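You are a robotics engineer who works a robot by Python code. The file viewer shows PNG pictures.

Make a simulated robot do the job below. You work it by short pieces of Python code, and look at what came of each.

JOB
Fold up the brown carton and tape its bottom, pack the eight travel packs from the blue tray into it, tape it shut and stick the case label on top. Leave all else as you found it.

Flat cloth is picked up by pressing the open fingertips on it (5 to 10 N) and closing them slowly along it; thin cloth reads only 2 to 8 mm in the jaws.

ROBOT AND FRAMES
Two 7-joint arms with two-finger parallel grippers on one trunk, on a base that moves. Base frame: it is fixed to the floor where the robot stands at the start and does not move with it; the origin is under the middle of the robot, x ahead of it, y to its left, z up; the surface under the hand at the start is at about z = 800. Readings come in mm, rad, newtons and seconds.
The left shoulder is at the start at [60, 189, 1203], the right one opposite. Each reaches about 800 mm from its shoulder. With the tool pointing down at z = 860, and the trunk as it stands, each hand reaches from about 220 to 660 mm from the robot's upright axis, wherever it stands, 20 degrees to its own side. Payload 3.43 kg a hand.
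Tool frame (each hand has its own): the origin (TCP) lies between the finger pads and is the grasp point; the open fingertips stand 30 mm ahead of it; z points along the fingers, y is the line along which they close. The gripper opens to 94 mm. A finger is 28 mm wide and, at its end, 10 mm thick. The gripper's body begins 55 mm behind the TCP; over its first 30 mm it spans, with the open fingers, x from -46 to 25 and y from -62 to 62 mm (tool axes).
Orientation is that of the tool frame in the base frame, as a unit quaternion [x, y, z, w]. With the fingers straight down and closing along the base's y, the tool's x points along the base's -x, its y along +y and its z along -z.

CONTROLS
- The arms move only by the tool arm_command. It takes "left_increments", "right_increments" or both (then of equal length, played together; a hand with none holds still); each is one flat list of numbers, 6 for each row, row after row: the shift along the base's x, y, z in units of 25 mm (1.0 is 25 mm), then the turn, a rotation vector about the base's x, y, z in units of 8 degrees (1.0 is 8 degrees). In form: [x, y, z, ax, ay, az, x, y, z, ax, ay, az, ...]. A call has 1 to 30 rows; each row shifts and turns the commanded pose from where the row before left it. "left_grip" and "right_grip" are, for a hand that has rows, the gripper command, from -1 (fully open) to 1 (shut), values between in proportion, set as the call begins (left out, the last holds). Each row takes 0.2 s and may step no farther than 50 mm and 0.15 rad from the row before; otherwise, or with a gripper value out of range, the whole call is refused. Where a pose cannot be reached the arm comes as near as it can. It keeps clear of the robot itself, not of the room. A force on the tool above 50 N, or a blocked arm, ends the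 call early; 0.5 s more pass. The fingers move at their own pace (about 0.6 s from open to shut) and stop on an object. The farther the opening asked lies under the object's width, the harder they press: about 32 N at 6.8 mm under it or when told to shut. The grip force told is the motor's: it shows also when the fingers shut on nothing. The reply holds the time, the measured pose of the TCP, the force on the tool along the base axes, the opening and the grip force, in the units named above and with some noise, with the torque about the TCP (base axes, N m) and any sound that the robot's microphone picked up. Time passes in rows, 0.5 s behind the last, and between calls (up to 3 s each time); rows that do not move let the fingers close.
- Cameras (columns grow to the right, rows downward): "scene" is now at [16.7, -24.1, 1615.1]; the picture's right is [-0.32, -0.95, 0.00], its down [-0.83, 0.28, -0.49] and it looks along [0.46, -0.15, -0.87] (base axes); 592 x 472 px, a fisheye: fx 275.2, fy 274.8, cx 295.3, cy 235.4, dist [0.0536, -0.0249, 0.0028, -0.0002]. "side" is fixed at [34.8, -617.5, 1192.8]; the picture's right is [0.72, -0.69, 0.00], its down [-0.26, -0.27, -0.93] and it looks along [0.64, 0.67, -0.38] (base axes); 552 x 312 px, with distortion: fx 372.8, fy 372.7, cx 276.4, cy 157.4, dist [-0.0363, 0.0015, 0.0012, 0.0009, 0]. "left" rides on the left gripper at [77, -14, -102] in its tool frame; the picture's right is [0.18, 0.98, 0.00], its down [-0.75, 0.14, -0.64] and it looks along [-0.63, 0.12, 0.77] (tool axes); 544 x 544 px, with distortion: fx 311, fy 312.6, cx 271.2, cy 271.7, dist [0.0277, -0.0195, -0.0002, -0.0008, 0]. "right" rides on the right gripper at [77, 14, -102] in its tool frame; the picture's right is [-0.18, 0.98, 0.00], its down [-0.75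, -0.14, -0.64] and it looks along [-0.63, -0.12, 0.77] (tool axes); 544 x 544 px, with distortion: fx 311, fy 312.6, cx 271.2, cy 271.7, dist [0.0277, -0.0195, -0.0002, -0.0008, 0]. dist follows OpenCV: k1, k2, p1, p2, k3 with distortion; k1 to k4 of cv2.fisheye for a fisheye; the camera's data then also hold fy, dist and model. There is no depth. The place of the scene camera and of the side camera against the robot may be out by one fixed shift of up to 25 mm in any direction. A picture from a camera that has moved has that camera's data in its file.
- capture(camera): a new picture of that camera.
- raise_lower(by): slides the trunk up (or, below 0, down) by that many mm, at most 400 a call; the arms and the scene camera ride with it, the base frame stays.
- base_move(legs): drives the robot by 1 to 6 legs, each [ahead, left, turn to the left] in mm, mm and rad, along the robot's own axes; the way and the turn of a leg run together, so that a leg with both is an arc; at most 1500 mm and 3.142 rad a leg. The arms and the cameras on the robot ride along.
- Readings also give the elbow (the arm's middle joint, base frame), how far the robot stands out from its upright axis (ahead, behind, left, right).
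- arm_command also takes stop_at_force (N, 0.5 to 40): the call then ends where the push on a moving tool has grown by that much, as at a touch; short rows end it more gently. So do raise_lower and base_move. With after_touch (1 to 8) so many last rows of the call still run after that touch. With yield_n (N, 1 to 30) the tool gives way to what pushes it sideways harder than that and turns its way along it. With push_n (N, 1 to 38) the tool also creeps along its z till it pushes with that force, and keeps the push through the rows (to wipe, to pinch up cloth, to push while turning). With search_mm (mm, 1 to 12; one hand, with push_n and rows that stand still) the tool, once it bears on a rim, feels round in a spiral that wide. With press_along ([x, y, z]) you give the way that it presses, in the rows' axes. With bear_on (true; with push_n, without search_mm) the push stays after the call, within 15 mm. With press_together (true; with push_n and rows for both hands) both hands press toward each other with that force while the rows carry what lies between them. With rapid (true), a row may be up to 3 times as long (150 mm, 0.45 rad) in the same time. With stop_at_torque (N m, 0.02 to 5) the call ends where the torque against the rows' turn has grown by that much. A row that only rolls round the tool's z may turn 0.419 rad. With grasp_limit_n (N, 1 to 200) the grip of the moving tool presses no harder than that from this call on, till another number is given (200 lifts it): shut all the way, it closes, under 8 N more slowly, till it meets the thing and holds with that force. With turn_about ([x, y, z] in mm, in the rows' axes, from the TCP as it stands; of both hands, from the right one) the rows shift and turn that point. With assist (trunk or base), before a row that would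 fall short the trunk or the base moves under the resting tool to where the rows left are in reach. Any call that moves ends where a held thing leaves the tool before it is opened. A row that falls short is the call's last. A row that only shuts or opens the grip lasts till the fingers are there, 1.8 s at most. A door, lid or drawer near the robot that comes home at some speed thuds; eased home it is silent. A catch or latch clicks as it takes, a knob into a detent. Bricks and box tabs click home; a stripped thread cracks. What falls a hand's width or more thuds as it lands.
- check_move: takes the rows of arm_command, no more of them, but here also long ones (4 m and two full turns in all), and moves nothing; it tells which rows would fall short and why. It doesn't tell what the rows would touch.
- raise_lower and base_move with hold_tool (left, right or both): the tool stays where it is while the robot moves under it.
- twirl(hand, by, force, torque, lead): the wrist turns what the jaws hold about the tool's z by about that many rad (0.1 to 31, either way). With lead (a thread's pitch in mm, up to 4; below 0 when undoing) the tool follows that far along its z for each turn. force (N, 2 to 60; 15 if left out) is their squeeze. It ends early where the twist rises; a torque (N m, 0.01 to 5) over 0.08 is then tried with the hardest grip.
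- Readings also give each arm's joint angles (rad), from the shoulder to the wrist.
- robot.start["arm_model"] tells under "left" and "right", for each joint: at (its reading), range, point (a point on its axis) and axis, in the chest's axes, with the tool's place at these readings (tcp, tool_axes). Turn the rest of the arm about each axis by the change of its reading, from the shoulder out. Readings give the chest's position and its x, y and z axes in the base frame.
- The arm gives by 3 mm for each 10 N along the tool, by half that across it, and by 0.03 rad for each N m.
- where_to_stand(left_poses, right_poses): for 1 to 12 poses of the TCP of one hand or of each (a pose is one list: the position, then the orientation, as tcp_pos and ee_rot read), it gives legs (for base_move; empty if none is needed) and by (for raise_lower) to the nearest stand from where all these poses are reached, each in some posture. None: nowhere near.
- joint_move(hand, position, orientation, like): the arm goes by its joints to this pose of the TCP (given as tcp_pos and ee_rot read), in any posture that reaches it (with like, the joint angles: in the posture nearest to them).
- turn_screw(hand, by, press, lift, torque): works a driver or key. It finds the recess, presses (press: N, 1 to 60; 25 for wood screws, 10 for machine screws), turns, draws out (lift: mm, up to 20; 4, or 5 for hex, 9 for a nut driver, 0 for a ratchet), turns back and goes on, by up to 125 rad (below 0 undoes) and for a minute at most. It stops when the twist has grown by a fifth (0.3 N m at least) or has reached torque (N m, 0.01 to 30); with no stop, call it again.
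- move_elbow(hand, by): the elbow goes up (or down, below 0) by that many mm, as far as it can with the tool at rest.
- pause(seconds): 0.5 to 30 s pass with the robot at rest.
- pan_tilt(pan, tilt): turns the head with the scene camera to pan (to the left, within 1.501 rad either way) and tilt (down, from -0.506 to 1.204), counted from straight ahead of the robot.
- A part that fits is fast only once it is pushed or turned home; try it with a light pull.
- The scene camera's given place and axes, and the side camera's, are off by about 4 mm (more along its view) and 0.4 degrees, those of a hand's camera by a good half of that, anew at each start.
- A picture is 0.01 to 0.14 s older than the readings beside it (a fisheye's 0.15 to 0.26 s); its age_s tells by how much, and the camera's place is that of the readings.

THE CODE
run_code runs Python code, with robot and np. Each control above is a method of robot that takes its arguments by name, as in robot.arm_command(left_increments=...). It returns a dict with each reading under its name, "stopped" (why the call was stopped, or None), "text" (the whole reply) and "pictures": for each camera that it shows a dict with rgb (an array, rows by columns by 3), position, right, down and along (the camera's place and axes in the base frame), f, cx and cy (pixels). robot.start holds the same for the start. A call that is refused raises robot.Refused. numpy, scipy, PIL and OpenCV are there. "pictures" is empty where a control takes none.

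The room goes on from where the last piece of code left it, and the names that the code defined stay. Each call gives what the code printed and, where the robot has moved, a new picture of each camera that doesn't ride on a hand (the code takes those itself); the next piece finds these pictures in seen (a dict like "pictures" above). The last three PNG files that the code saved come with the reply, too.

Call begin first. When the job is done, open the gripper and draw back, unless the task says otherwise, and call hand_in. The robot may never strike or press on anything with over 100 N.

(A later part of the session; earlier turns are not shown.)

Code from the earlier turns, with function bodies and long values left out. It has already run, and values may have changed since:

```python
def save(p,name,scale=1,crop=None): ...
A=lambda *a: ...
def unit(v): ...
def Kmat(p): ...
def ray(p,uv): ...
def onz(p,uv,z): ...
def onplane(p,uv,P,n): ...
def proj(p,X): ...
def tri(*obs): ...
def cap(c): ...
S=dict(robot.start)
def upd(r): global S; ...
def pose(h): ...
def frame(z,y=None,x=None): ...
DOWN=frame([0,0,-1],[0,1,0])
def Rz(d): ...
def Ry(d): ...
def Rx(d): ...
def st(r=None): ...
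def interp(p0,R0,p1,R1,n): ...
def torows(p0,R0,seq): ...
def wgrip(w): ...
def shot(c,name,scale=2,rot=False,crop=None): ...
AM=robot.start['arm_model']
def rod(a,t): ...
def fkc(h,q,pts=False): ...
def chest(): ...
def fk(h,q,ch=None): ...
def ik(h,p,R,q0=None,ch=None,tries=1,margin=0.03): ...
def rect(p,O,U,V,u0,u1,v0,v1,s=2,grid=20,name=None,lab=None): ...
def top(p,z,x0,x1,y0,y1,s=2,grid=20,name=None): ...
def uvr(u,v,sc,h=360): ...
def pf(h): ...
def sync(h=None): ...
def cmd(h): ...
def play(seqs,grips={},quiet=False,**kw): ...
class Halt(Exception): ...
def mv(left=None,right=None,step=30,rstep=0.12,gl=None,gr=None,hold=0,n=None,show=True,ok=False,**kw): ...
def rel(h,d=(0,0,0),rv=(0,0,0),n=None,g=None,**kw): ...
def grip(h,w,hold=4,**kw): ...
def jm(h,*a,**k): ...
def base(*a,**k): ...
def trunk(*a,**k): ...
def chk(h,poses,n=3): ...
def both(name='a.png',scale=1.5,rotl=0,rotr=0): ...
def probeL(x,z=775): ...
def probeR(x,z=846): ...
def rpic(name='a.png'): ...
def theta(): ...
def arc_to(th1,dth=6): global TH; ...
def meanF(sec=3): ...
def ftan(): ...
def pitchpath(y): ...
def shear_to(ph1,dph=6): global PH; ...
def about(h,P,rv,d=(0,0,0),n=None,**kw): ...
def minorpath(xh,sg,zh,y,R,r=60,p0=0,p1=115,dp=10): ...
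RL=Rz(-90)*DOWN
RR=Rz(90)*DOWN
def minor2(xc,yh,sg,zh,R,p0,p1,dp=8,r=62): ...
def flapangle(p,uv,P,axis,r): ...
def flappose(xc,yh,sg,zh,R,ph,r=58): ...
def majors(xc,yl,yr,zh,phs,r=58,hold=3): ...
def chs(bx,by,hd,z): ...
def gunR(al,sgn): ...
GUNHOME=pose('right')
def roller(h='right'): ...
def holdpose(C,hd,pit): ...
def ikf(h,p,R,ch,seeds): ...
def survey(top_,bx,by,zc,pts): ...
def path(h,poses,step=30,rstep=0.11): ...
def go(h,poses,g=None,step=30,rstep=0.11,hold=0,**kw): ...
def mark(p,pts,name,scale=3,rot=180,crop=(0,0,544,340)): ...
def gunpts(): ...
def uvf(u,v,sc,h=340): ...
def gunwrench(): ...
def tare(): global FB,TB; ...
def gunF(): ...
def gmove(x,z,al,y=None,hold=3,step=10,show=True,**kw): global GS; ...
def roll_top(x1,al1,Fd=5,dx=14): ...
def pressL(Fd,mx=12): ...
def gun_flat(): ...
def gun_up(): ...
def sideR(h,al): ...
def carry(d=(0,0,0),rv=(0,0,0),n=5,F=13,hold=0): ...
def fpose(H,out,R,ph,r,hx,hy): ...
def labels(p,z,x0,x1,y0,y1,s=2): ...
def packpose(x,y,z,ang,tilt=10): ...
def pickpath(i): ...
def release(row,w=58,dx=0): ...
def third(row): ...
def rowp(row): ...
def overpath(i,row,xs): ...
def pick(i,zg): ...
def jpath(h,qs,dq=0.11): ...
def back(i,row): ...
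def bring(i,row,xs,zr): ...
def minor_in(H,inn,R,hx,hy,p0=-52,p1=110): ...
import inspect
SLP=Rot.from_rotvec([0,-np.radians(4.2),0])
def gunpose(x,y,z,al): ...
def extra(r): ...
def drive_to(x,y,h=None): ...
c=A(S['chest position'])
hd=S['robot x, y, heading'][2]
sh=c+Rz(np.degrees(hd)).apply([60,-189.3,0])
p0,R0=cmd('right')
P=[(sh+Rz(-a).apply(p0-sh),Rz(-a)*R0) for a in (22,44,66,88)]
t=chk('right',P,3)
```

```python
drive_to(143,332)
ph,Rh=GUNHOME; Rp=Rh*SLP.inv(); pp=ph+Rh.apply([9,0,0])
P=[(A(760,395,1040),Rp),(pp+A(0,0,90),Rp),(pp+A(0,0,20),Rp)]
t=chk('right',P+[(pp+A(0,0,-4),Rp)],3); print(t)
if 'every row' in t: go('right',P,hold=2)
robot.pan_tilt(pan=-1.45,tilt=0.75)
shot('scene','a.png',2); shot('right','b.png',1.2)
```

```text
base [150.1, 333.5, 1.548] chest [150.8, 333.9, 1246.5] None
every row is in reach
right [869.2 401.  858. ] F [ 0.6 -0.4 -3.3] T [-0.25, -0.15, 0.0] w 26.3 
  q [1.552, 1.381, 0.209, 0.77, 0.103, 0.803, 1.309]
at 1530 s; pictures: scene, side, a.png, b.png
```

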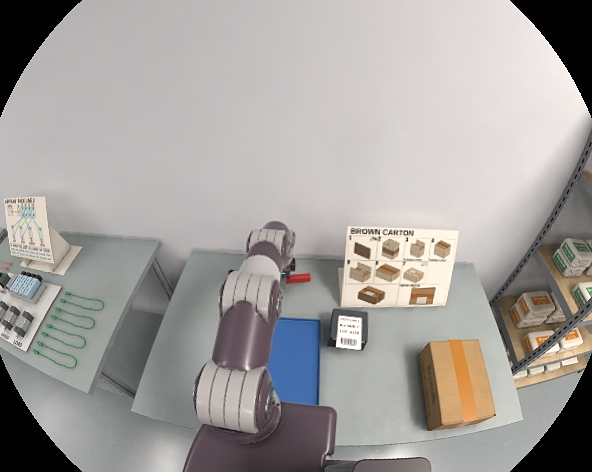

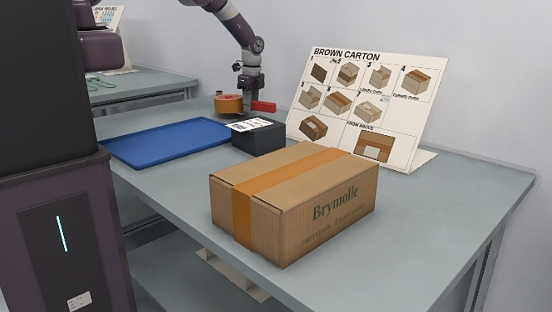

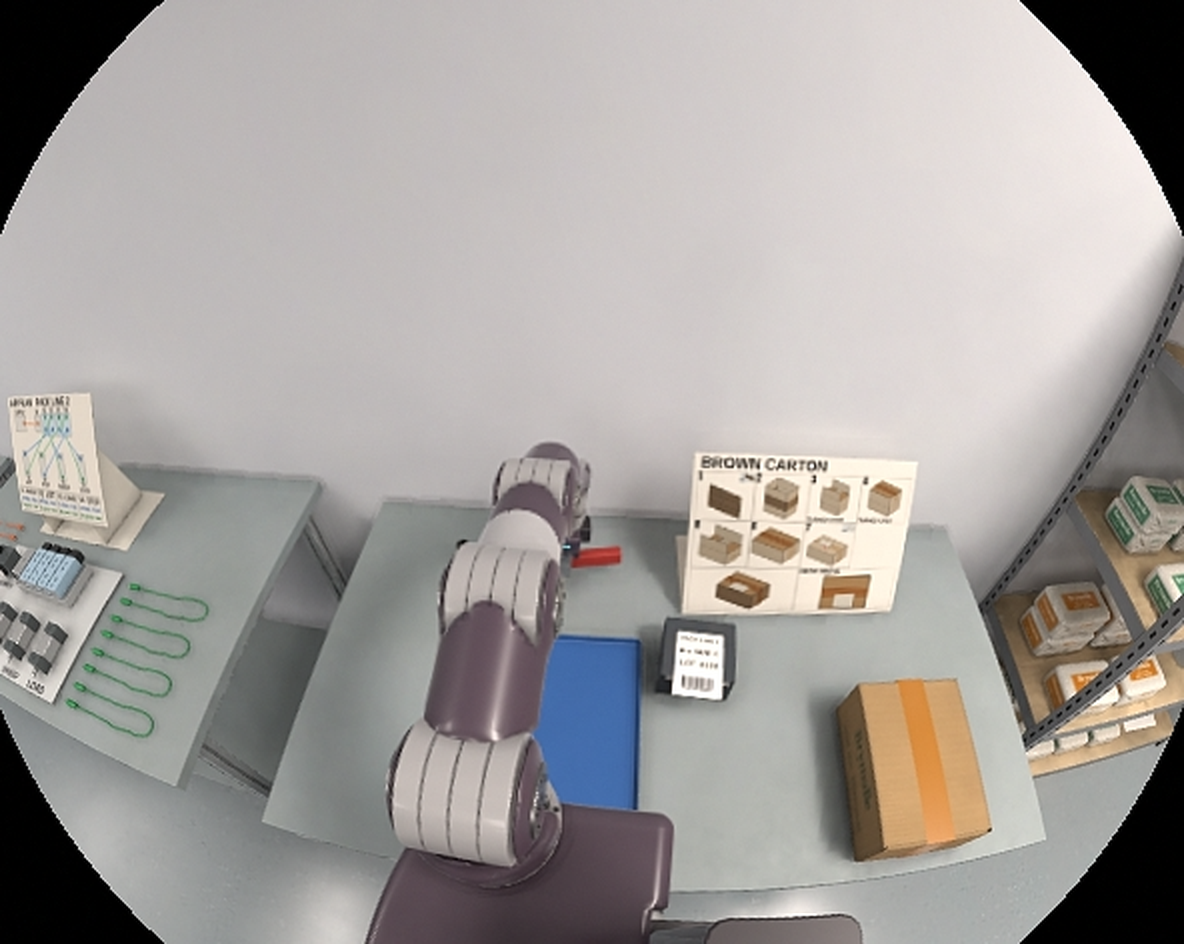

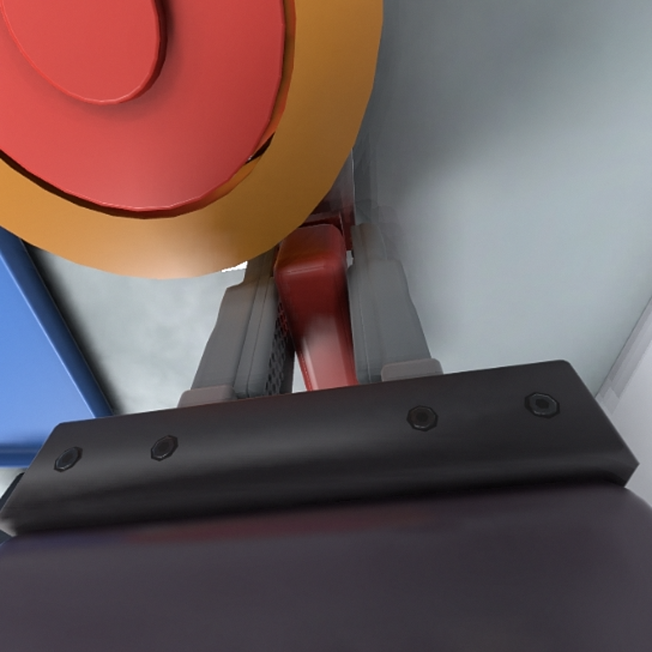

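```python
mv(right=(pp+A(0,0,-6),Rp),step=3,stop_at_force=5,hold=2)
st()
grip('right',40,hold=6)
rel('right',(0,-3,40),step=8,hold=1)
rel('right',(-10,0,70),step=20,hold=2)
b=shot('right','b.png',1.2)
top(b,845,760,960,260,520,3,20,'c.png')
shot('side','a.png',5,crop=(190,60,310,140))
```

```text
> stopped in row 10 (right hand): the force on the tool changed by as much as was asked; the commanded pose now lies on the row's line, as far along as the tool got
right [870.2 400.5 836.5] err [ 1.9 -0.4  6.6] 1.5deg F [0.5, -0.3, -2.4] w 26.3 g 31.4
left [ -74.8  719.  1079.3] z [0.0, 0.0, -1.0] y [0.01, 1.0, 0.0] F [-0.5, 0.0, -0.7] T [0.03, -0.03, -0.04] w 94.0 g 0.1
right [870.2 400.5 836.5] z [-0.02, 0.1, -1.0] y [0.98, 0.18, -0.0] F [0.5, -0.3, -2.4] T [-0.28, -0.06, 0.0] w 26.3 g 31.4
t 1532.1 stopped stopped in row 10 (right hand): the force on the tool changed by as much as was asked; the commanded pose now lies on the row's line, as far along as the tool got
right [870.2 400.7 836.3] err [ 0.   0.2 -0.2] 0.2deg F [0.4, -1.0, 0.8] w 40.4 g 0.0
right [867.9 397.5 875.5] err [-2.3  0.  -1. ] 0.0deg F [-0.2, 0.9, -0.3] w 40.4 g 0.1
right [860.  398.8 945.9] err [-0.2  1.3 -0.6] 0.0deg F [0.3, -0.2, -0.7] w 40.4 g 0.1
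at 1537 s; pictures: scene, side, b.png, c.png, a.png
```

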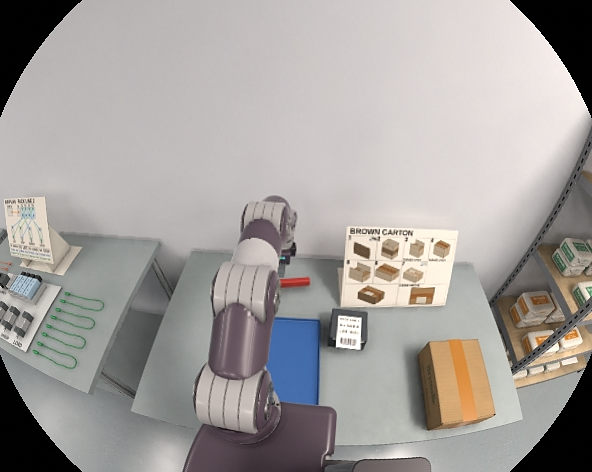

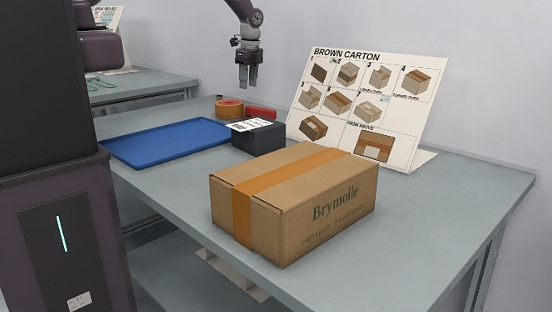

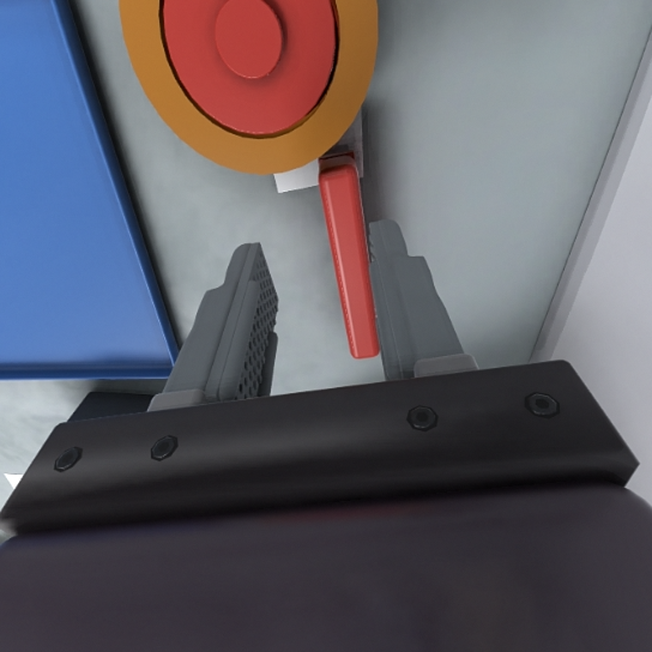

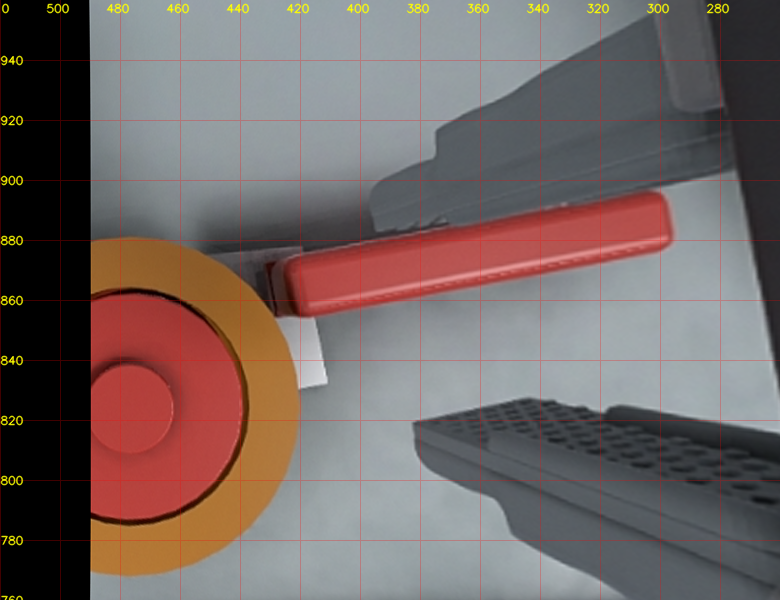

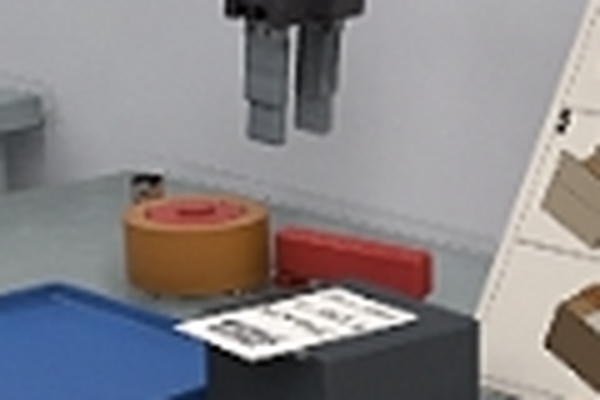

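```python
go('right',[(A(780,395,1020),RL),(A(670,392,1120),RL)],g=wgrip(60))
drive_to(-25,325)
c=A(S['chest position']); hd=S['robot x, y, heading'][2]
sh=c+Rz(np.degrees(hd)).apply([60,-189.3,0]); p0,R0=cmd('right')
P=[(sh+Rz(a).apply(p0-sh),Rz(a)*R0) for a in (22,44,66,88)]
t=chk('right',P,3); print(t)
if 'every row' in t:
    go('right',P)
    base([0,0,-S['robot x, y, heading'][2]])
    upd(robot.pan_tilt(pan=0,tilt=1.0))
    drive_to(40,20)
st()
```

```text
right [ 666.5  393.3 1116.1] F [ 1.2  0.3 -0.2] T [0.0, 0.01, 0.0] w 60.4 
  q [1.529, 0.094, 0.473, 1.901, -0.002, 0.672, 1.588]
base [-26.5, 328.0, 1.542] chest [-26.1, 325.4, 1239.5] None
every row is in reach
right [ 171.4  705.9 1118.1] F [-0.2 -0.1  0.8] T [-0.02, 0.01, 0.0] w 60.4 
  q [-0.01, 0.091, 0.475, 1.901, -0.005, 0.677, 1.595]
base [-28.5, 323.5, 0.056] chest [-24.9, 325.8, 1239.2] None
base [44.7, 22.4, 0.071] chest [44.9, 25.7, 1237.8] None
left [ 407.3  286.7 1078.5] z [0.0, -0.01, -1.0] y [1.0, 0.08, -0.0] F [0.0, 0.8, -0.2] T [0.0, 0.02, 0.0] w 94.0 g 0.0
right [ 441.2 -132.7 1117.4] z [-0.0, -0.0, -1.0] y [1.0, 0.05, -0.0] F [-0.3, 0.8, -0.3] T [0.01, 0.02, -0.01] w 60.4 g 0.0
t 1553.6 stopped None
at 1554 s; pictures: scene, side
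```

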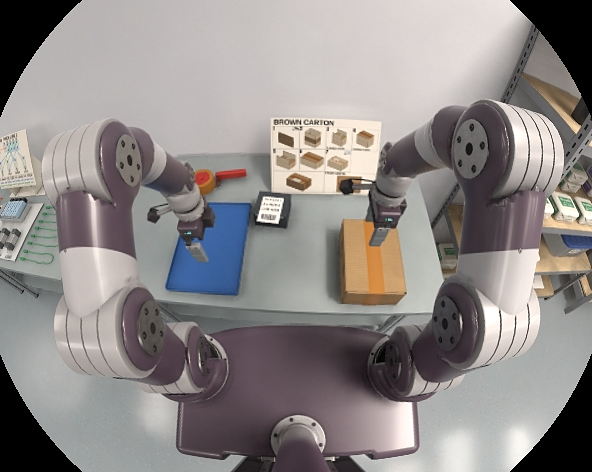

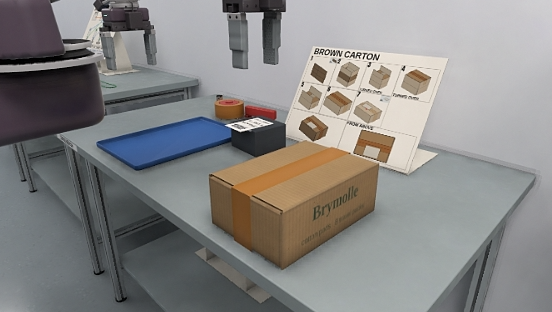

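```python
base([0,0,-S['robot x, y, heading'][2]])
go('left',[(A(480,200,1030),Rz(-45)*DOWN),(A(590,150,975),DOWN)],hold=2)
a=shot('left','a.png',1.6,rot=True); print(a['position'])
top(a,870,580,790,70,250,4.5,10,'b.png')
LA=a
Rc=Ry(-25)*DOWN
go('right',[(A(520,-130,1080),Rz(-45)*DOWN),(A(660,-100,1010),DOWN)],hold=2)
b=shot('right','c.png',2,rot=True)
```

```text
base [46.9, 23.0, -0.007] chest [44.5, 24.0, 1238.4] None
left [589.5 149.4 974.6] F [-0.1 -0.2 -0.7] T [-0.01, 0.01, -0.01] w 94.0 
  q [-0.124, 0.787, 0.555, 1.038, 0.002, 0.757, 0.122]
[ 513.4  137.  1078.1]
  > right hand out of reach, approached as far as the arm can: row 16 (row 16: joint 6 at its end (1 is at the shoulder); short by 22.0 mm and 0.105 rad)
right [ 641.9 -104.1 1019.1] F [-0.2  0.3  0.3] T [-0.02, 0.02, 0.0] w 60.4 
  q [-0.115, 1.054, 0.145, 0.997, 0.0, 0.946, 0.213]
Traceback (most recent call last):
  File "code166", line 7, in <module>
    go('right',[(A(520,-130,1080),Rz(-45)*DOWN),(A(660,-100,1010),DOWN)],hold=2)
    ~~^^^^^^^^^^^^^^^^^^^^^^^^^^^^^^^^^^^^^^^^^^^^^^^^^^^^^^^^^^^^^^^^^^^^^^^^^^
  File "code60", line 11, in go
    if r['bad'] and 'stop_at_force' not in kw: raise Halt('ended early')
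                                               ^^^^^^^^^^^^^^^^^^^^^^^^^
Halt: ended early
at 1563 s; pictures: scene, side, a.png, b.png
```

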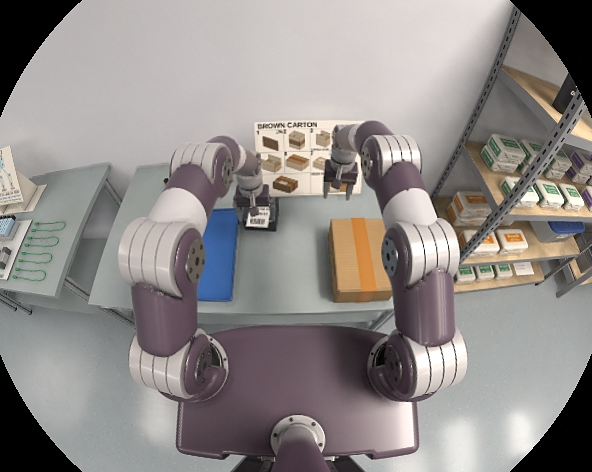

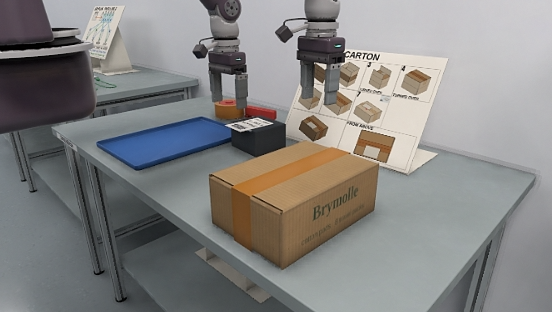

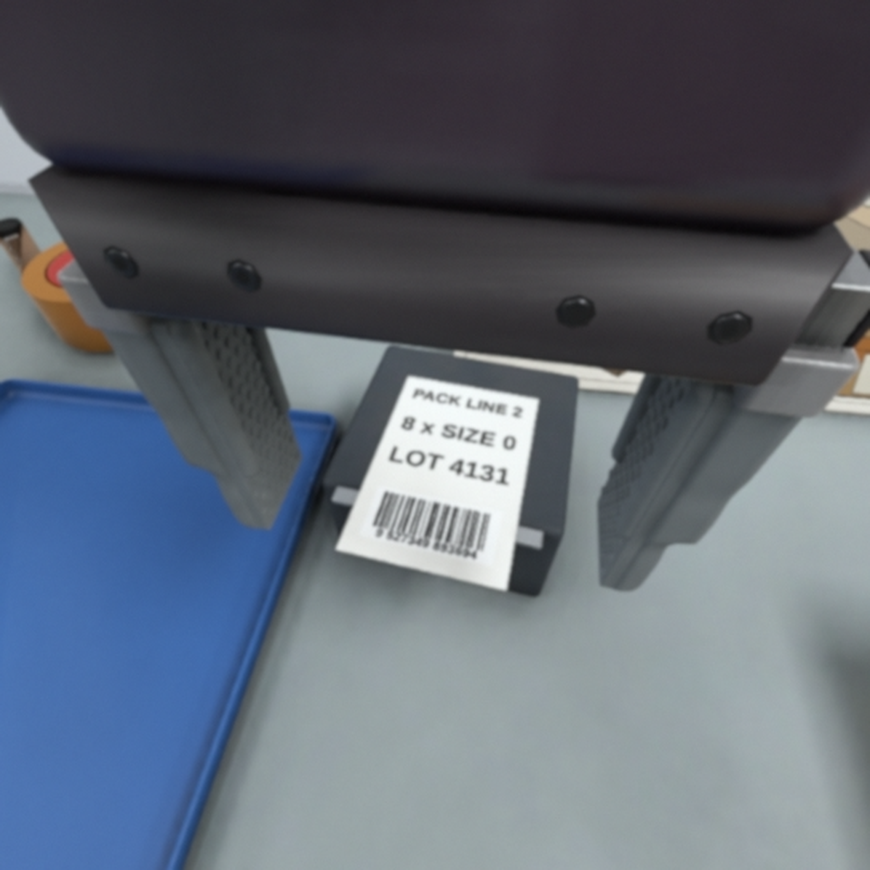

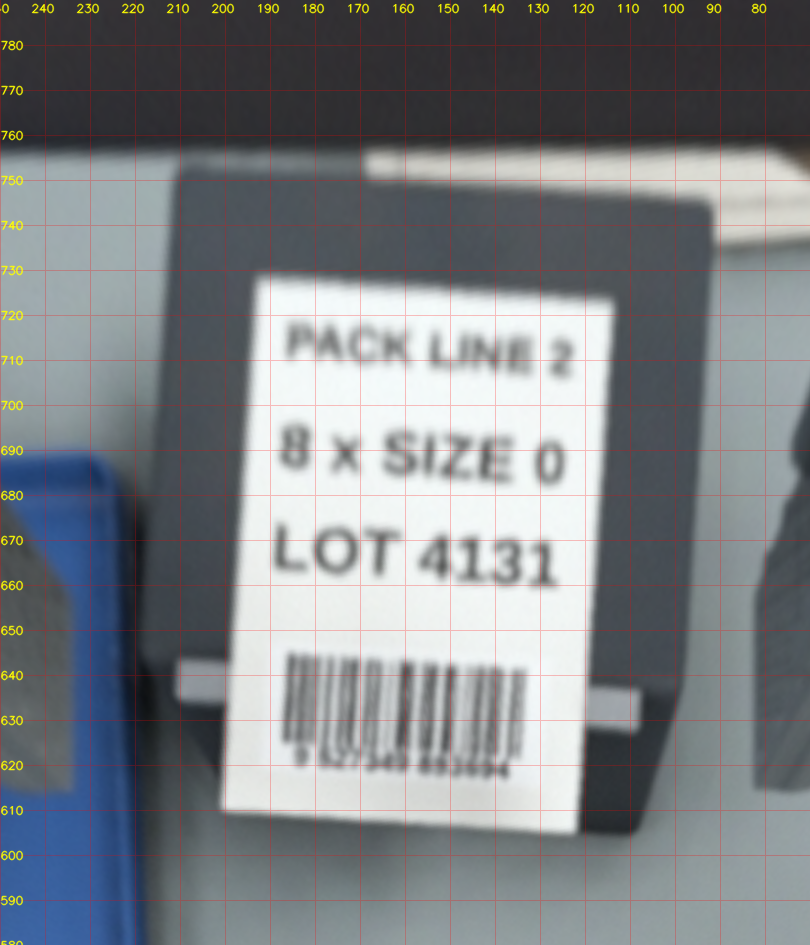

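```python
go('right',[(A(680,-100,1000),Ry(-35)*DOWN)],hold=2)
b=shot('right','c.png',2,rot=True)
Rs=frame([0.25,0.62,-0.74],y=[-0.927,0.374,0]); print(Rs.as_matrix().round(2))
```

```text
right [ 679.7 -100.   999.3] F [ 0.  -0.1 -0.6] T [0.0, -0.03, -0.01] w 60.4 
  q [-0.145, 0.681, 0.801, 0.97, -0.784, 0.113, 0.892]
[[-0.3 -0.9  0.2]
 [-0.7  0.4  0.6]
 [-0.7  0.  -0.7]]
at 1565 s; pictures: scene, side, c.png
```

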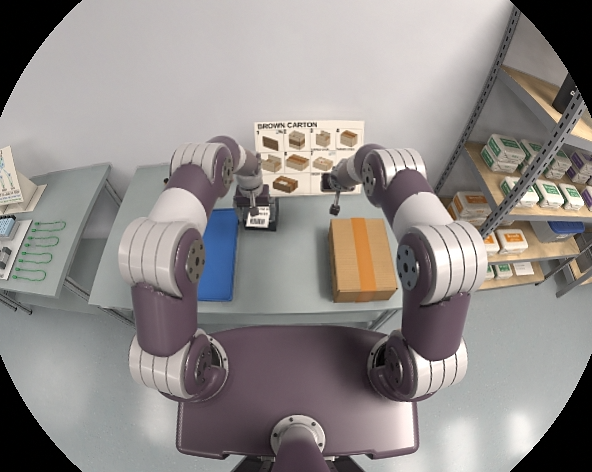

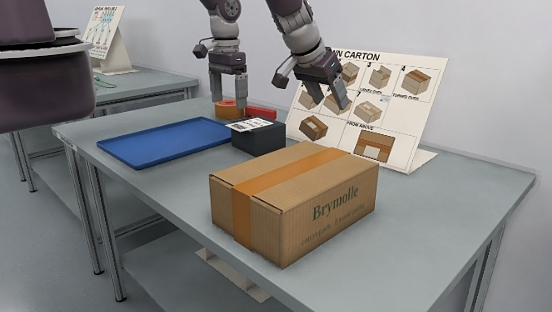

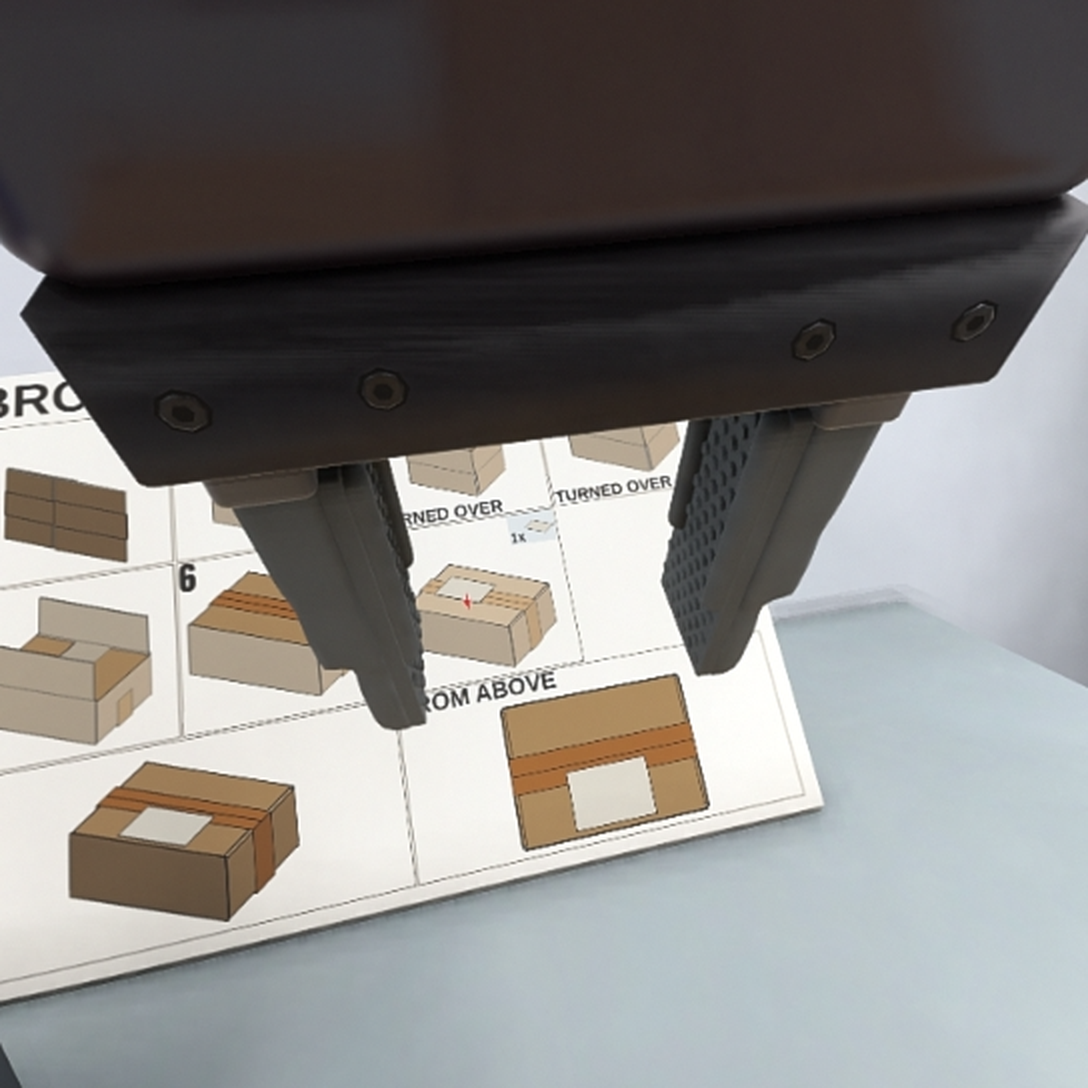

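```python
go('left',[(A(460,170,1000),DOWN)])
P=[(A(620,-170,1000),DOWN),(A(630,-190,985),Rz(-70)*DOWN),(A(655,-215,965),Rz(-135)*DOWN)]
t=chk('right',P,3); print(t)
if 'every row' in t: go('right',P,hold=2)
b=shot('right','a.png',1.6); print(b['position'])
rect(b,[616,0,0],[0,1,0],[0,0,1],-300,-90,790,915,4,10,'c.png',(1,1))
```

```text
left [460.6 170.8 999.4] F [-1.   0.2 -0.6] T [-0.02, 0.03, 0.0] w 94.0 
  q [-0.112, 0.264, 0.908, 1.501, 0.003, 0.464, 0.108]
every row is in reach
right [ 651.9 -218.8  965.8] F [-0.2 -0.3  0.4] T [0.0, -0.01, 0.01] w 60.4 
  q [0.093, 1.258, 0.101, 0.862, -0.002, 0.92, 2.253]
[ 717.  -173.4 1066.4]
at 1573 s; pictures: scene, side, a.png, c.png
```

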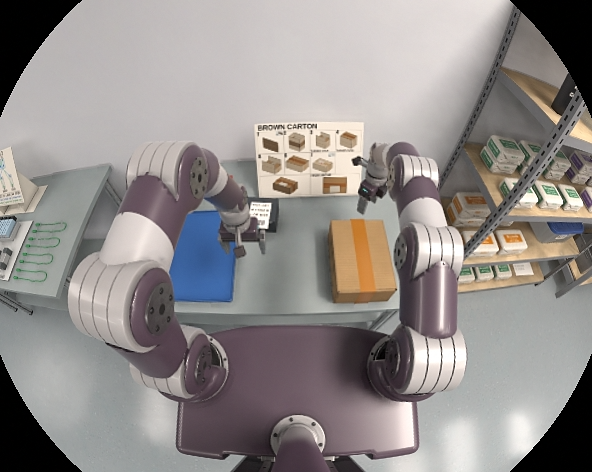

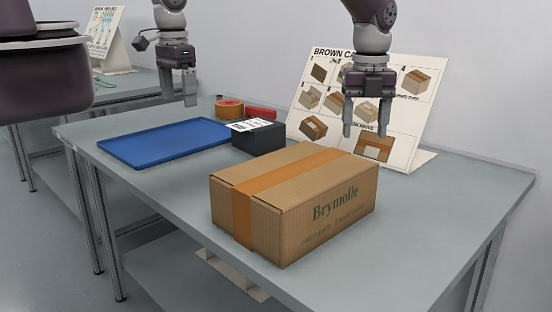

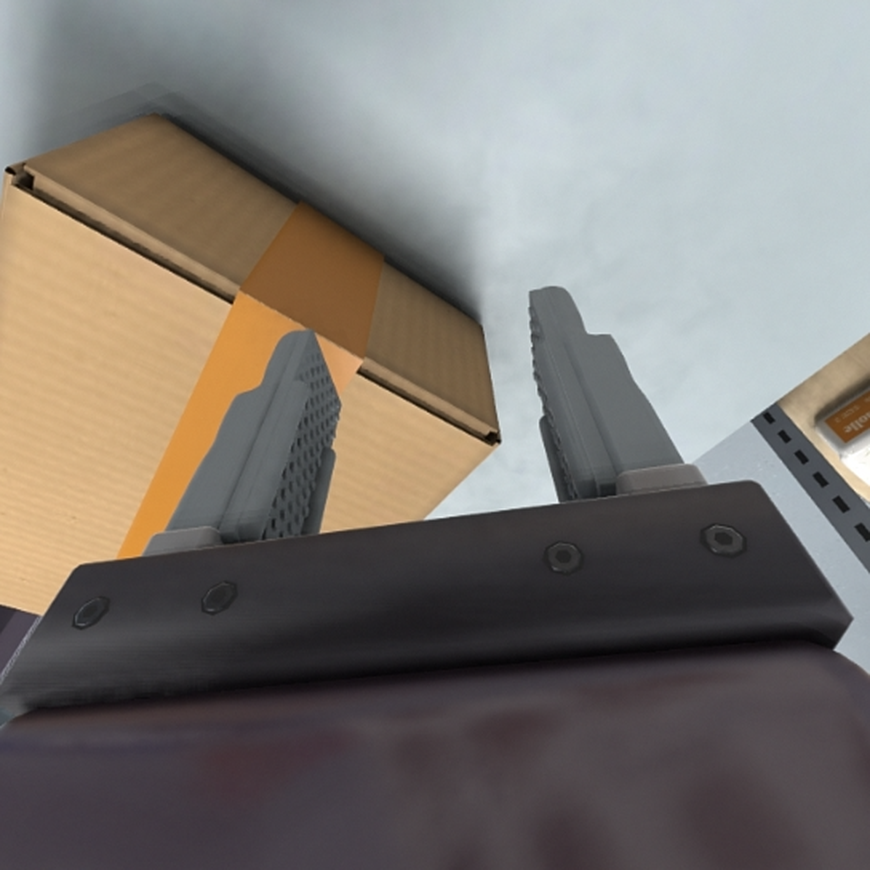

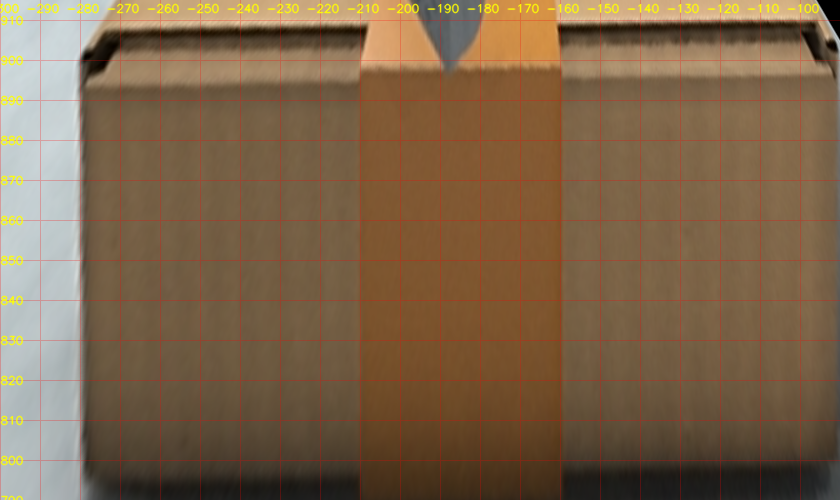

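```python
go('right',[(A(600,-200,1000),Rz(-70)*DOWN),(A(440,-190,1040),DOWN)],g=wgrip(94),hold=2)
b=cap('right'); top(b,904.5,330,640,-300,-70,3,10,'a.png')
RF=frame([1,0,0],y=[0,0,-1]); print(RF.as_matrix())
def P7(p,R): return [float(v) for v in p]+[float(v) for v in R.as_quat()]
RFp=Ry(8)*RF
print(robot.where_to_stand(left_poses=[P7([520,165,872],Rz(-3.7)*RF),P7([596,161,872],Rz(-3.7)*RF),P7([500,165,950],RF)])['text'])
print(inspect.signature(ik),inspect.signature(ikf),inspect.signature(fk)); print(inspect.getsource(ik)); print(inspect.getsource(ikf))
```

```text
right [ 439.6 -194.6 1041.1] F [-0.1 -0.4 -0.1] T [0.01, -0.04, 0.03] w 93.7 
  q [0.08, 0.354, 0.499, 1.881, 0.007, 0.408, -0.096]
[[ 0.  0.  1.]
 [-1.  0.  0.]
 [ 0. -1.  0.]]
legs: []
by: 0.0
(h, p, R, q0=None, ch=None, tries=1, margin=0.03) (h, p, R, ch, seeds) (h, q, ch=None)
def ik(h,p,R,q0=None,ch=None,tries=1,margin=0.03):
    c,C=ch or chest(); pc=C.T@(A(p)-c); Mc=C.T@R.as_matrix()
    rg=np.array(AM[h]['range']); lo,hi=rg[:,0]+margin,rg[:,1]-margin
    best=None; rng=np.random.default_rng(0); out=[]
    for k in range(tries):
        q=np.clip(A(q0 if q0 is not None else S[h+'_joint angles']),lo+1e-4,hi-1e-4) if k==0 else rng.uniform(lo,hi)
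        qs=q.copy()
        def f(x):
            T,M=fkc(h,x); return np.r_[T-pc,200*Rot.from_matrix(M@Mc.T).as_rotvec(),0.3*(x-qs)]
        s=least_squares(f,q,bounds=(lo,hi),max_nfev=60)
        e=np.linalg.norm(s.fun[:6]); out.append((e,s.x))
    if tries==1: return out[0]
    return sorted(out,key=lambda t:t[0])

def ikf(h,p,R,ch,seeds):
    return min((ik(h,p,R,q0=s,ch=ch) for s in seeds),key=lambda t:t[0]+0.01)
at 1579 s; pictures: scene, side, a.png
```

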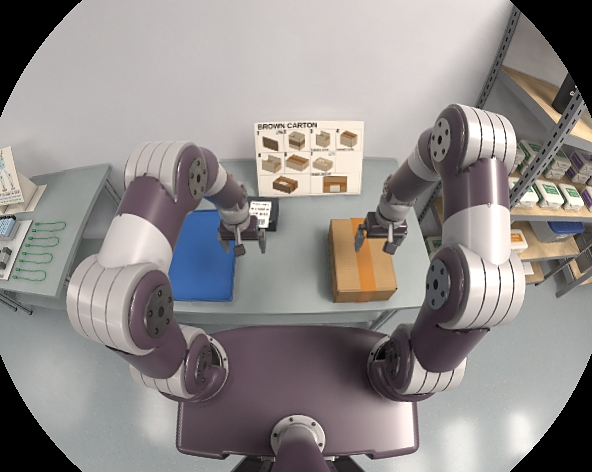

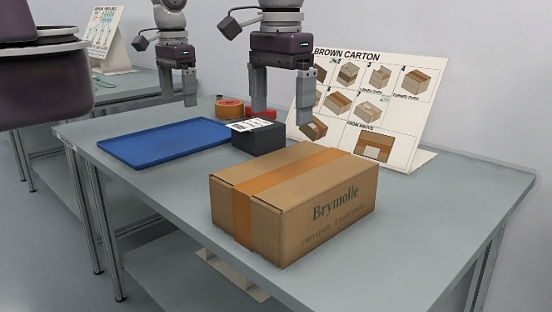

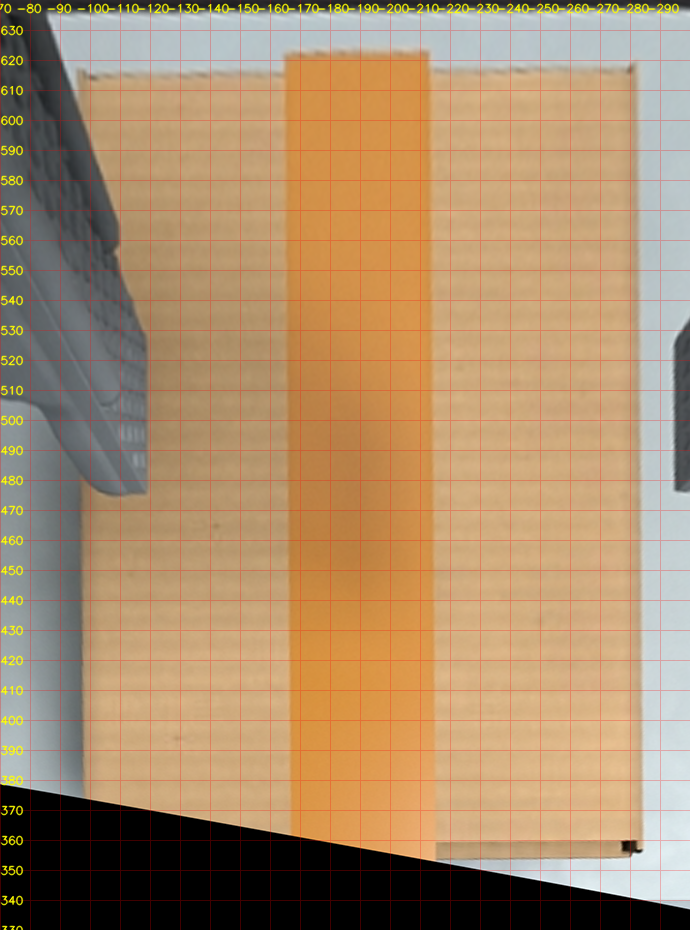

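```python
go('right',[(A(440,-200,1080),DOWN)])
go('left',[(A(460,200,1060),Rz(45)*DOWN),(A(460,210,1060),RR)],g=wgrip(24))
drive_to(-150,-130,0)
RF=Ry(-90)*RR
RP=Rz(-3.7)*RF
P=[(A(350,100,1030),Ry(-45)*RR),(A(440,150,960),Ry(-80)*RR),(A(520,166,930),RP)]
t=chk('left',P+[(A(520,166,870),RP),(A(596,161,870),RP),(A(520,166,960),RP),(A(420,-144,960),RF),(A(420,-144,920),Ry(8)*RF)],3); print(t)
if 'every row' in t: go('left',P,hold=2)
a=shot('left','a.png',1.6); print(a['position'],S['left_elbow'],S['chest position'])
```

```text
right [ 439.8 -202.4 1081. ] F [-0.7  0.1  0.3] T [-0.03, 0.04, -0.01] w 93.7 
  q [0.108, 0.248, 0.45, 1.901, 0.007, 0.545, -0.122]
left [ 460.1  210.1 1059.7] F [ 0.6 -0.2  0.4] T [-0.03, -0.01, -0.01] w 24.4 
  q [-0.002, 0.044, 0.946, 1.484, -0.002, 0.663, 1.576]
base [-150.9, -132.6, -0.005] chest [-150.4, -131.9, 1240.6] None
base [-150.8, -132.6, 0.0] chest [-148.5, -131.2, 1239.8] None
left hand would fall short: row 3, 14, 15, 19, 20, 21, 22, 23, 24 (row 3: joint 2 at its end (1 is at the shoulder); short by 23.0 mm and 0.192 rad; another posture of the arm reaches the last pose; with assist the robot looks for a place from which the rows are in reach)
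[ 279.3  -19.7 1161.8] [71.7, 57.5, 1457.2] [-148.5, -131.2, 1239.8]
at 1586 s; pictures: scene, side, a.png
```

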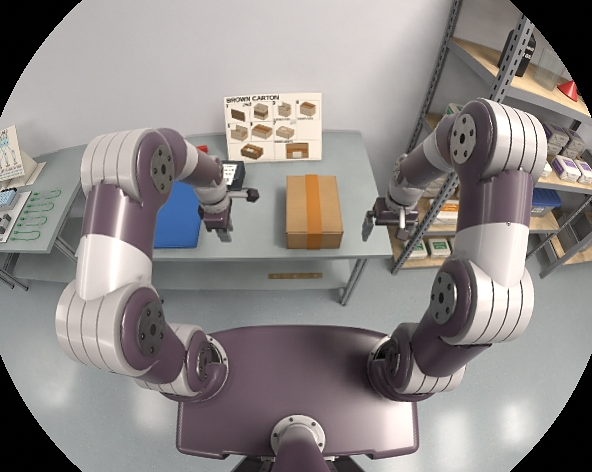

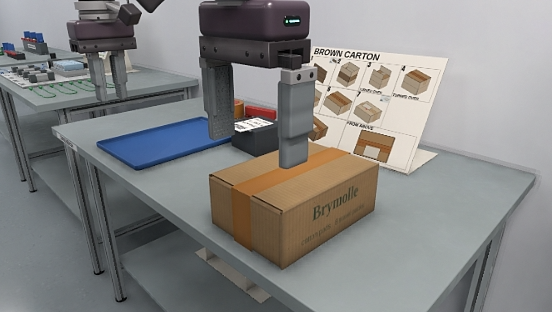

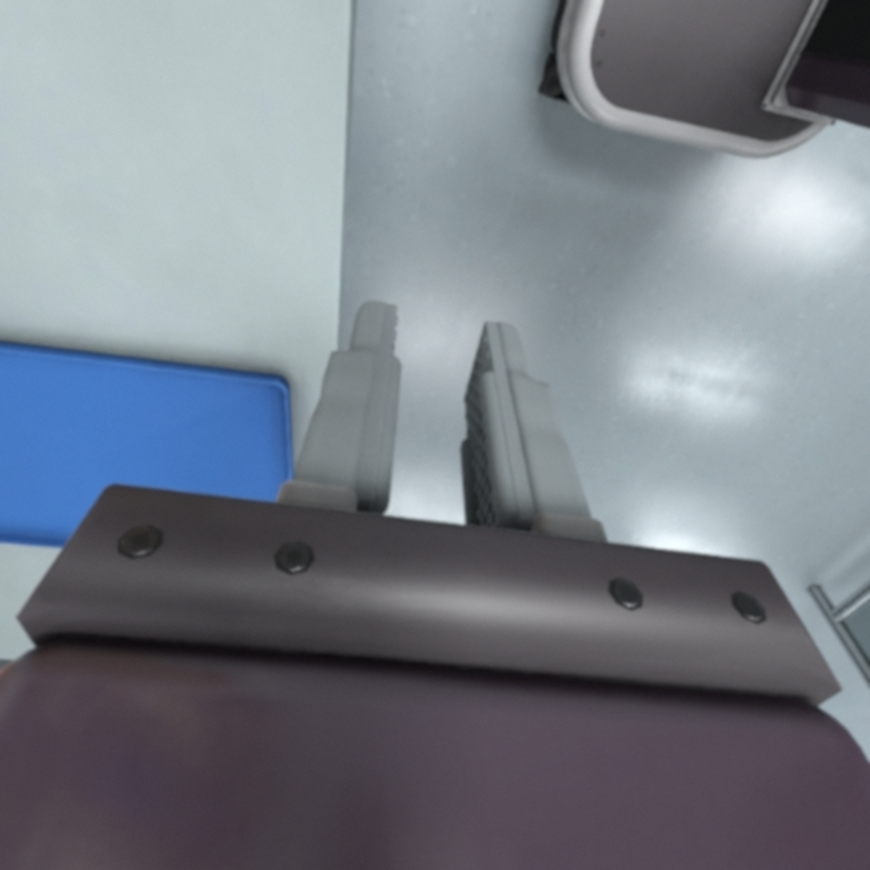

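```python
rg=np.array(AM['left']['range']); print(rg.T.round(2).tolist())
def marg(h,q):
    rg=np.array(AM[h]['range']); return np.minimum(q-rg[:,0],rg[:,1]-q).min()
seeds=[[0,0.6,0.5,1.7,0,-1.2,1.57],[0,0.9,0.3,1.5,0,-1.3,1.57],[0.3,0.5,0.8,1.8,-0.5,-1.3,1.57]]
I3=np.eye(3)
for name,ps,cands in (('pick',[(A(520,166,870),RP),(A(596,161,870),RP),(A(540,166,950),RP)],[(x,y,z) for x in (-150,-80,-20) for y in (-130,-20) for z in (1240,1160,1100)]),
                      ('lay',[(A(415,-144,925),Ry(8)*RF),(A(380,-144,930),Ry(8)*RF),(A(430,-144,980),RF)],[(x,y,z) for x in (-300,-230,-160) for y in (-330,-200) for z in (1240,1160)])):
    for c in cands:
        out=[ikf('left',p,R,(A(c),I3),seeds) for p,R in ps]
        print(name,c,[round(e,1) for e,q in out],[round(marg('left',q),2) for e,q in out],np.round(out[1][1],2).tolist())
```

```text
[[-2.25, -0.31, -0.45, 0.03, -2.86, -2.01, -3.0], [2.25, 2.71, 1.66, 2.57, 2.86, 0.96, 3.0]]
pick (-150, -130, 1240) [np.float64(0.0), np.float64(21.9), np.float64(0.0)] [np.float64(0.55), np.float64(0.24), np.float64(0.65)] [0.23, 2.2, -0.22, 0.34, -0.41, -0.74, 1.86]
pick (-150, -130, 1160) [np.float64(0.0), np.float64(0.0), np.float64(0.0)] [np.float64(0.7), np.float64(0.45), np.float64(0.71)] [0.24, 1.77, -0.0, 0.71, -0.37, -0.95, 1.8]
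pick (-150, -130, 1100) [np.float64(0.0), np.float64(0.0), np.float64(0.0)] [np.float64(0.72), np.float64(0.55), np.float64(0.72)] [0.24, 1.5, 0.1, 0.95, -0.36, -1.0, 1.77]
pick (-150, -20, 1240) [np.float64(0.0), np.float64(12.8), np.float64(0.0)] [np.float64(0.62), np.float64(0.24), np.float64(0.7)] [0.01, 2.22, -0.22, 0.34, -0.11, -0.74, 1.65]
pick (-150, -20, 1160) [np.float64(0.0), np.float64(0.0), np.float64(0.0)] [np.float64(0.68), np.float64(0.52), np.float64(0.76)] [0.01, 1.69, 0.07, 0.81, -0.09, -1.0, 1.62]
pick (-150, -20, 1100) [np.float64(0.0), np.float64(0.0), np.float64(0.0)] [np.float64(0.68), np.float64(0.6), np.float64(0.76)] [0.01, 1.44, 0.15, 1.02, -0.09, -1.04, 1.62]
pick (-80, -130, 1240) [np.float64(0.0), np.float64(0.0), np.float64(0.0)] [np.float64(0.54), np.float64(0.53), np.float64(0.56)] [0.27, 1.87, 0.08, 0.77, -0.37, -1.17, 1.72]
pick (-80, -130, 1160) [np.float64(0.0), np.float64(0.0), np.float64(0.0)] [np.float64(0.5), np.float64(0.69), np.float64(0.58)] [0.27, 1.49, 0.24, 1.09, -0.36, -1.26, 1.68]
pick (-80, -130, 1100) [np.float64(0.0), np.float64(0.0), np.float64(0.0)] [np.float64(0.51), np.float64(0.74), np.float64(0.68)] [0.27, 1.27, 0.29, 1.27, -0.36, -1.27, 1.68]
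pick (-80, -20, 1240) [np.float64(0.0), np.float64(0.0), np.float64(0.0)] [np.float64(0.48), np.float64(0.6), np.float64(0.5)] [0.01, 1.81, 0.14, 0.85, -0.08, -1.23, 1.6]
pick (-80, -20, 1160) [np.float64(0.0), np.float64(0.0), np.float64(0.0)] [np.float64(0.44), np.float64(0.7), np.float64(0.53)] [0.01, 1.44, 0.28, 1.15, -0.08, -1.31, 1.59]
pick (-80, -20, 1100) [np.float64(0.0), np.float64(0.0), np.float64(0.0)] [np.float64(0.45), np.float64(0.7), np.float64(0.58)] [0.01, 1.23, 0.33, 1.32, -0.08, -1.31, 1.59]
pick (-20, -130, 1240) [np.float64(0.0), np.float64(0.0), np.float64(0.0)] [np.float64(0.37), np.float64(0.59), np.float64(0.39)] [0.32, 1.69, 0.27, 1.02, -0.39, -1.41, 1.63]
pick (-20, -130, 1160) [np.float64(0.0), np.float64(0.0), np.float64(0.0)] [np.float64(0.34), np.float64(0.54), np.float64(0.47)] [0.32, 1.36, 0.38, 1.29, -0.38, -1.46, 1.61]
pick (-20, -130, 1100) [np.float64(0.0), np.float64(0.0), np.float64(0.0)] [np.float64(0.41), np.float64(0.55), np.float64(0.53)] [0.32, 1.15, 0.41, 1.46, -0.38, -1.46, 1.62]
pick (-20, -20, 1240) [np.float64(0.0), np.float64(0.0), np.float64(0.0)] [np.float64(0.28), np.float64(0.54), np.float64(0.31)] [0.02, 1.65, 0.32, 1.08, -0.08, -1.47, 1.58]
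pick (-20, -20, 1160) [np.float64(0.0), np.float64(0.0), np.float64(0.0)] [np.float64(0.24), np.float64(0.49), np.float64(0.33)] [0.02, 1.32, 0.42, 1.34, -0.08, -1.52, 1.58]
pick (-20, -20, 1100) [np.float64(0.0), np.float64(0.0), np.float64(0.0)] [np.float64(0.26), np.float64(0.5), np.float64(0.4)] [0.02, 1.11, 0.45, 1.51, -0.08, -1.51, 1.58]
lay (-300, -330, 1240) [np.float64(0.0), np.float64(0.0), np.float64(0.0)] [np.float64(0.62), np.float64(0.72), np.float64(0.62)] [-0.01, 1.43, 0.27, 1.17, 0.01, -1.15, 1.57]
lay (-300, -330, 1160) [np.float64(0.0), np.float64(0.0), np.float64(0.0)] [np.float64(0.69), np.float64(0.76), np.float64(0.67)] [-0.01, 1.16, 0.31, 1.38, 0.01, -1.14, 1.57]
lay (-300, -200, 1240) [np.float64(0.0), np.float64(0.0), np.float64(0.0)] [np.float64(0.55), np.float64(0.66), np.float64(0.56)] [-0.31, 1.49, 0.21, 1.09, 0.34, -1.09, 1.45]
lay (-300, -200, 1160) [np.float64(0.0), np.float64(0.0), np.float64(0.0)] [np.float64(0.63), np.float64(0.72), np.float64(0.62)] [-0.31, 1.21, 0.26, 1.31, 0.34, -1.08, 1.45]
lay (-230, -330, 1240) [np.float64(0.0), np.float64(0.0), np.float64(0.0)] [np.float64(0.73), np.float64(0.61), np.float64(0.64)] [-0.01, 1.29, 0.43, 1.39, 0.01, -1.4, 1.57]
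lay (-230, -330, 1160) [np.float64(0.0), np.float64(0.0), np.float64(0.0)] [np.float64(0.75), np.float64(0.64), np.float64(0.68)] [-0.01, 1.02, 0.45, 1.61, 0.01, -1.37, 1.57]
lay (-230, -200, 1240) [np.float64(0.0), np.float64(0.0), np.float64(0.0)] [np.float64(0.74), np.float64(0.68), np.float64(0.7)] [-0.36, 1.33, 0.37, 1.33, 0.37, -1.32, 1.53]
lay (-230, -200, 1160) [np.float64(0.0), np.float64(0.0), np.float64(0.0)] [np.float64(0.79), np.float64(0.71), np.float64(0.73)] [-0.36, 1.06, 0.4, 1.54, 0.37, -1.3, 1.52]
lay (-160, -330, 1240) [np.float64(0.0), np.float64(0.0), np.float64(0.0)] [np.float64(0.5), np.float64(0.38), np.float64(0.4)] [-0.01, 1.21, 0.57, 1.56, 0.01, -1.62, 1.57]
lay (-160, -330, 1160) [np.float64(0.0), np.float64(0.0), np.float64(0.0)] [np.float64(0.52), np.float64(0.42), np.float64(0.45)] [-0.01, 0.93, 0.58, 1.79, 0.01, -1.59, 1.57]
lay (-160, -200, 1240) [np.float64(0.0), np.float64(0.0), np.float64(0.0)] [np.float64(0.58), np.float64(0.49), np.float64(0.48)] [-0.44, 1.24, 0.51, 1.5, 0.44, -1.52, 1.61]
lay (-160, -200, 1160) [np.float64(0.0), np.float64(0.0), np.float64(0.0)] [np.float64(0.61), np.float64(0.52), np.float64(0.53)] [-0.44, 0.96, 0.52, 1.72, 0.44, -1.49, 1.6]
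at 1586 s; pictures: none, as the robot has not moved
```

```python
drive_to(-105,-40)
trunk(-45)
P=[(A(420,150,1020),RR),(A(500,158,1000),Ry(-45)*RR),(A(540,164,950),Ry(-80)*RR),(A(520,166,915),RP)]
t=chk('left',P+[(A(520,166,870),RP),(A(596,161,870),RP),(A(530,166,950),RP)],3); print(t)
if 'every row' in t: go('left',P,hold=2)
a=shot('left','a.png',1.6); print(a['position'],S['left_elbow'],S['chest position'])
```

```text
base [-105.8, -35.6, 0.003] chest [-102.2, -34.8, 1239.4] None
chest [-103.2, -37.0, 1195.5] None
every row is in reach
left [520.6 164.7 915. ] F [0.6 1.1 0.7] T [0.04, -0.01, 0.02] w 24.4 
  q [0.075, 0.897, 1.412, 0.417, -0.155, -1.166, 1.632]
[413.3  96.1 930.1] [172.7, 170.0, 1149.3] [-102.5, -37.3, 1183.9]
at 1594 s; pictures: scene, side, a.png
```

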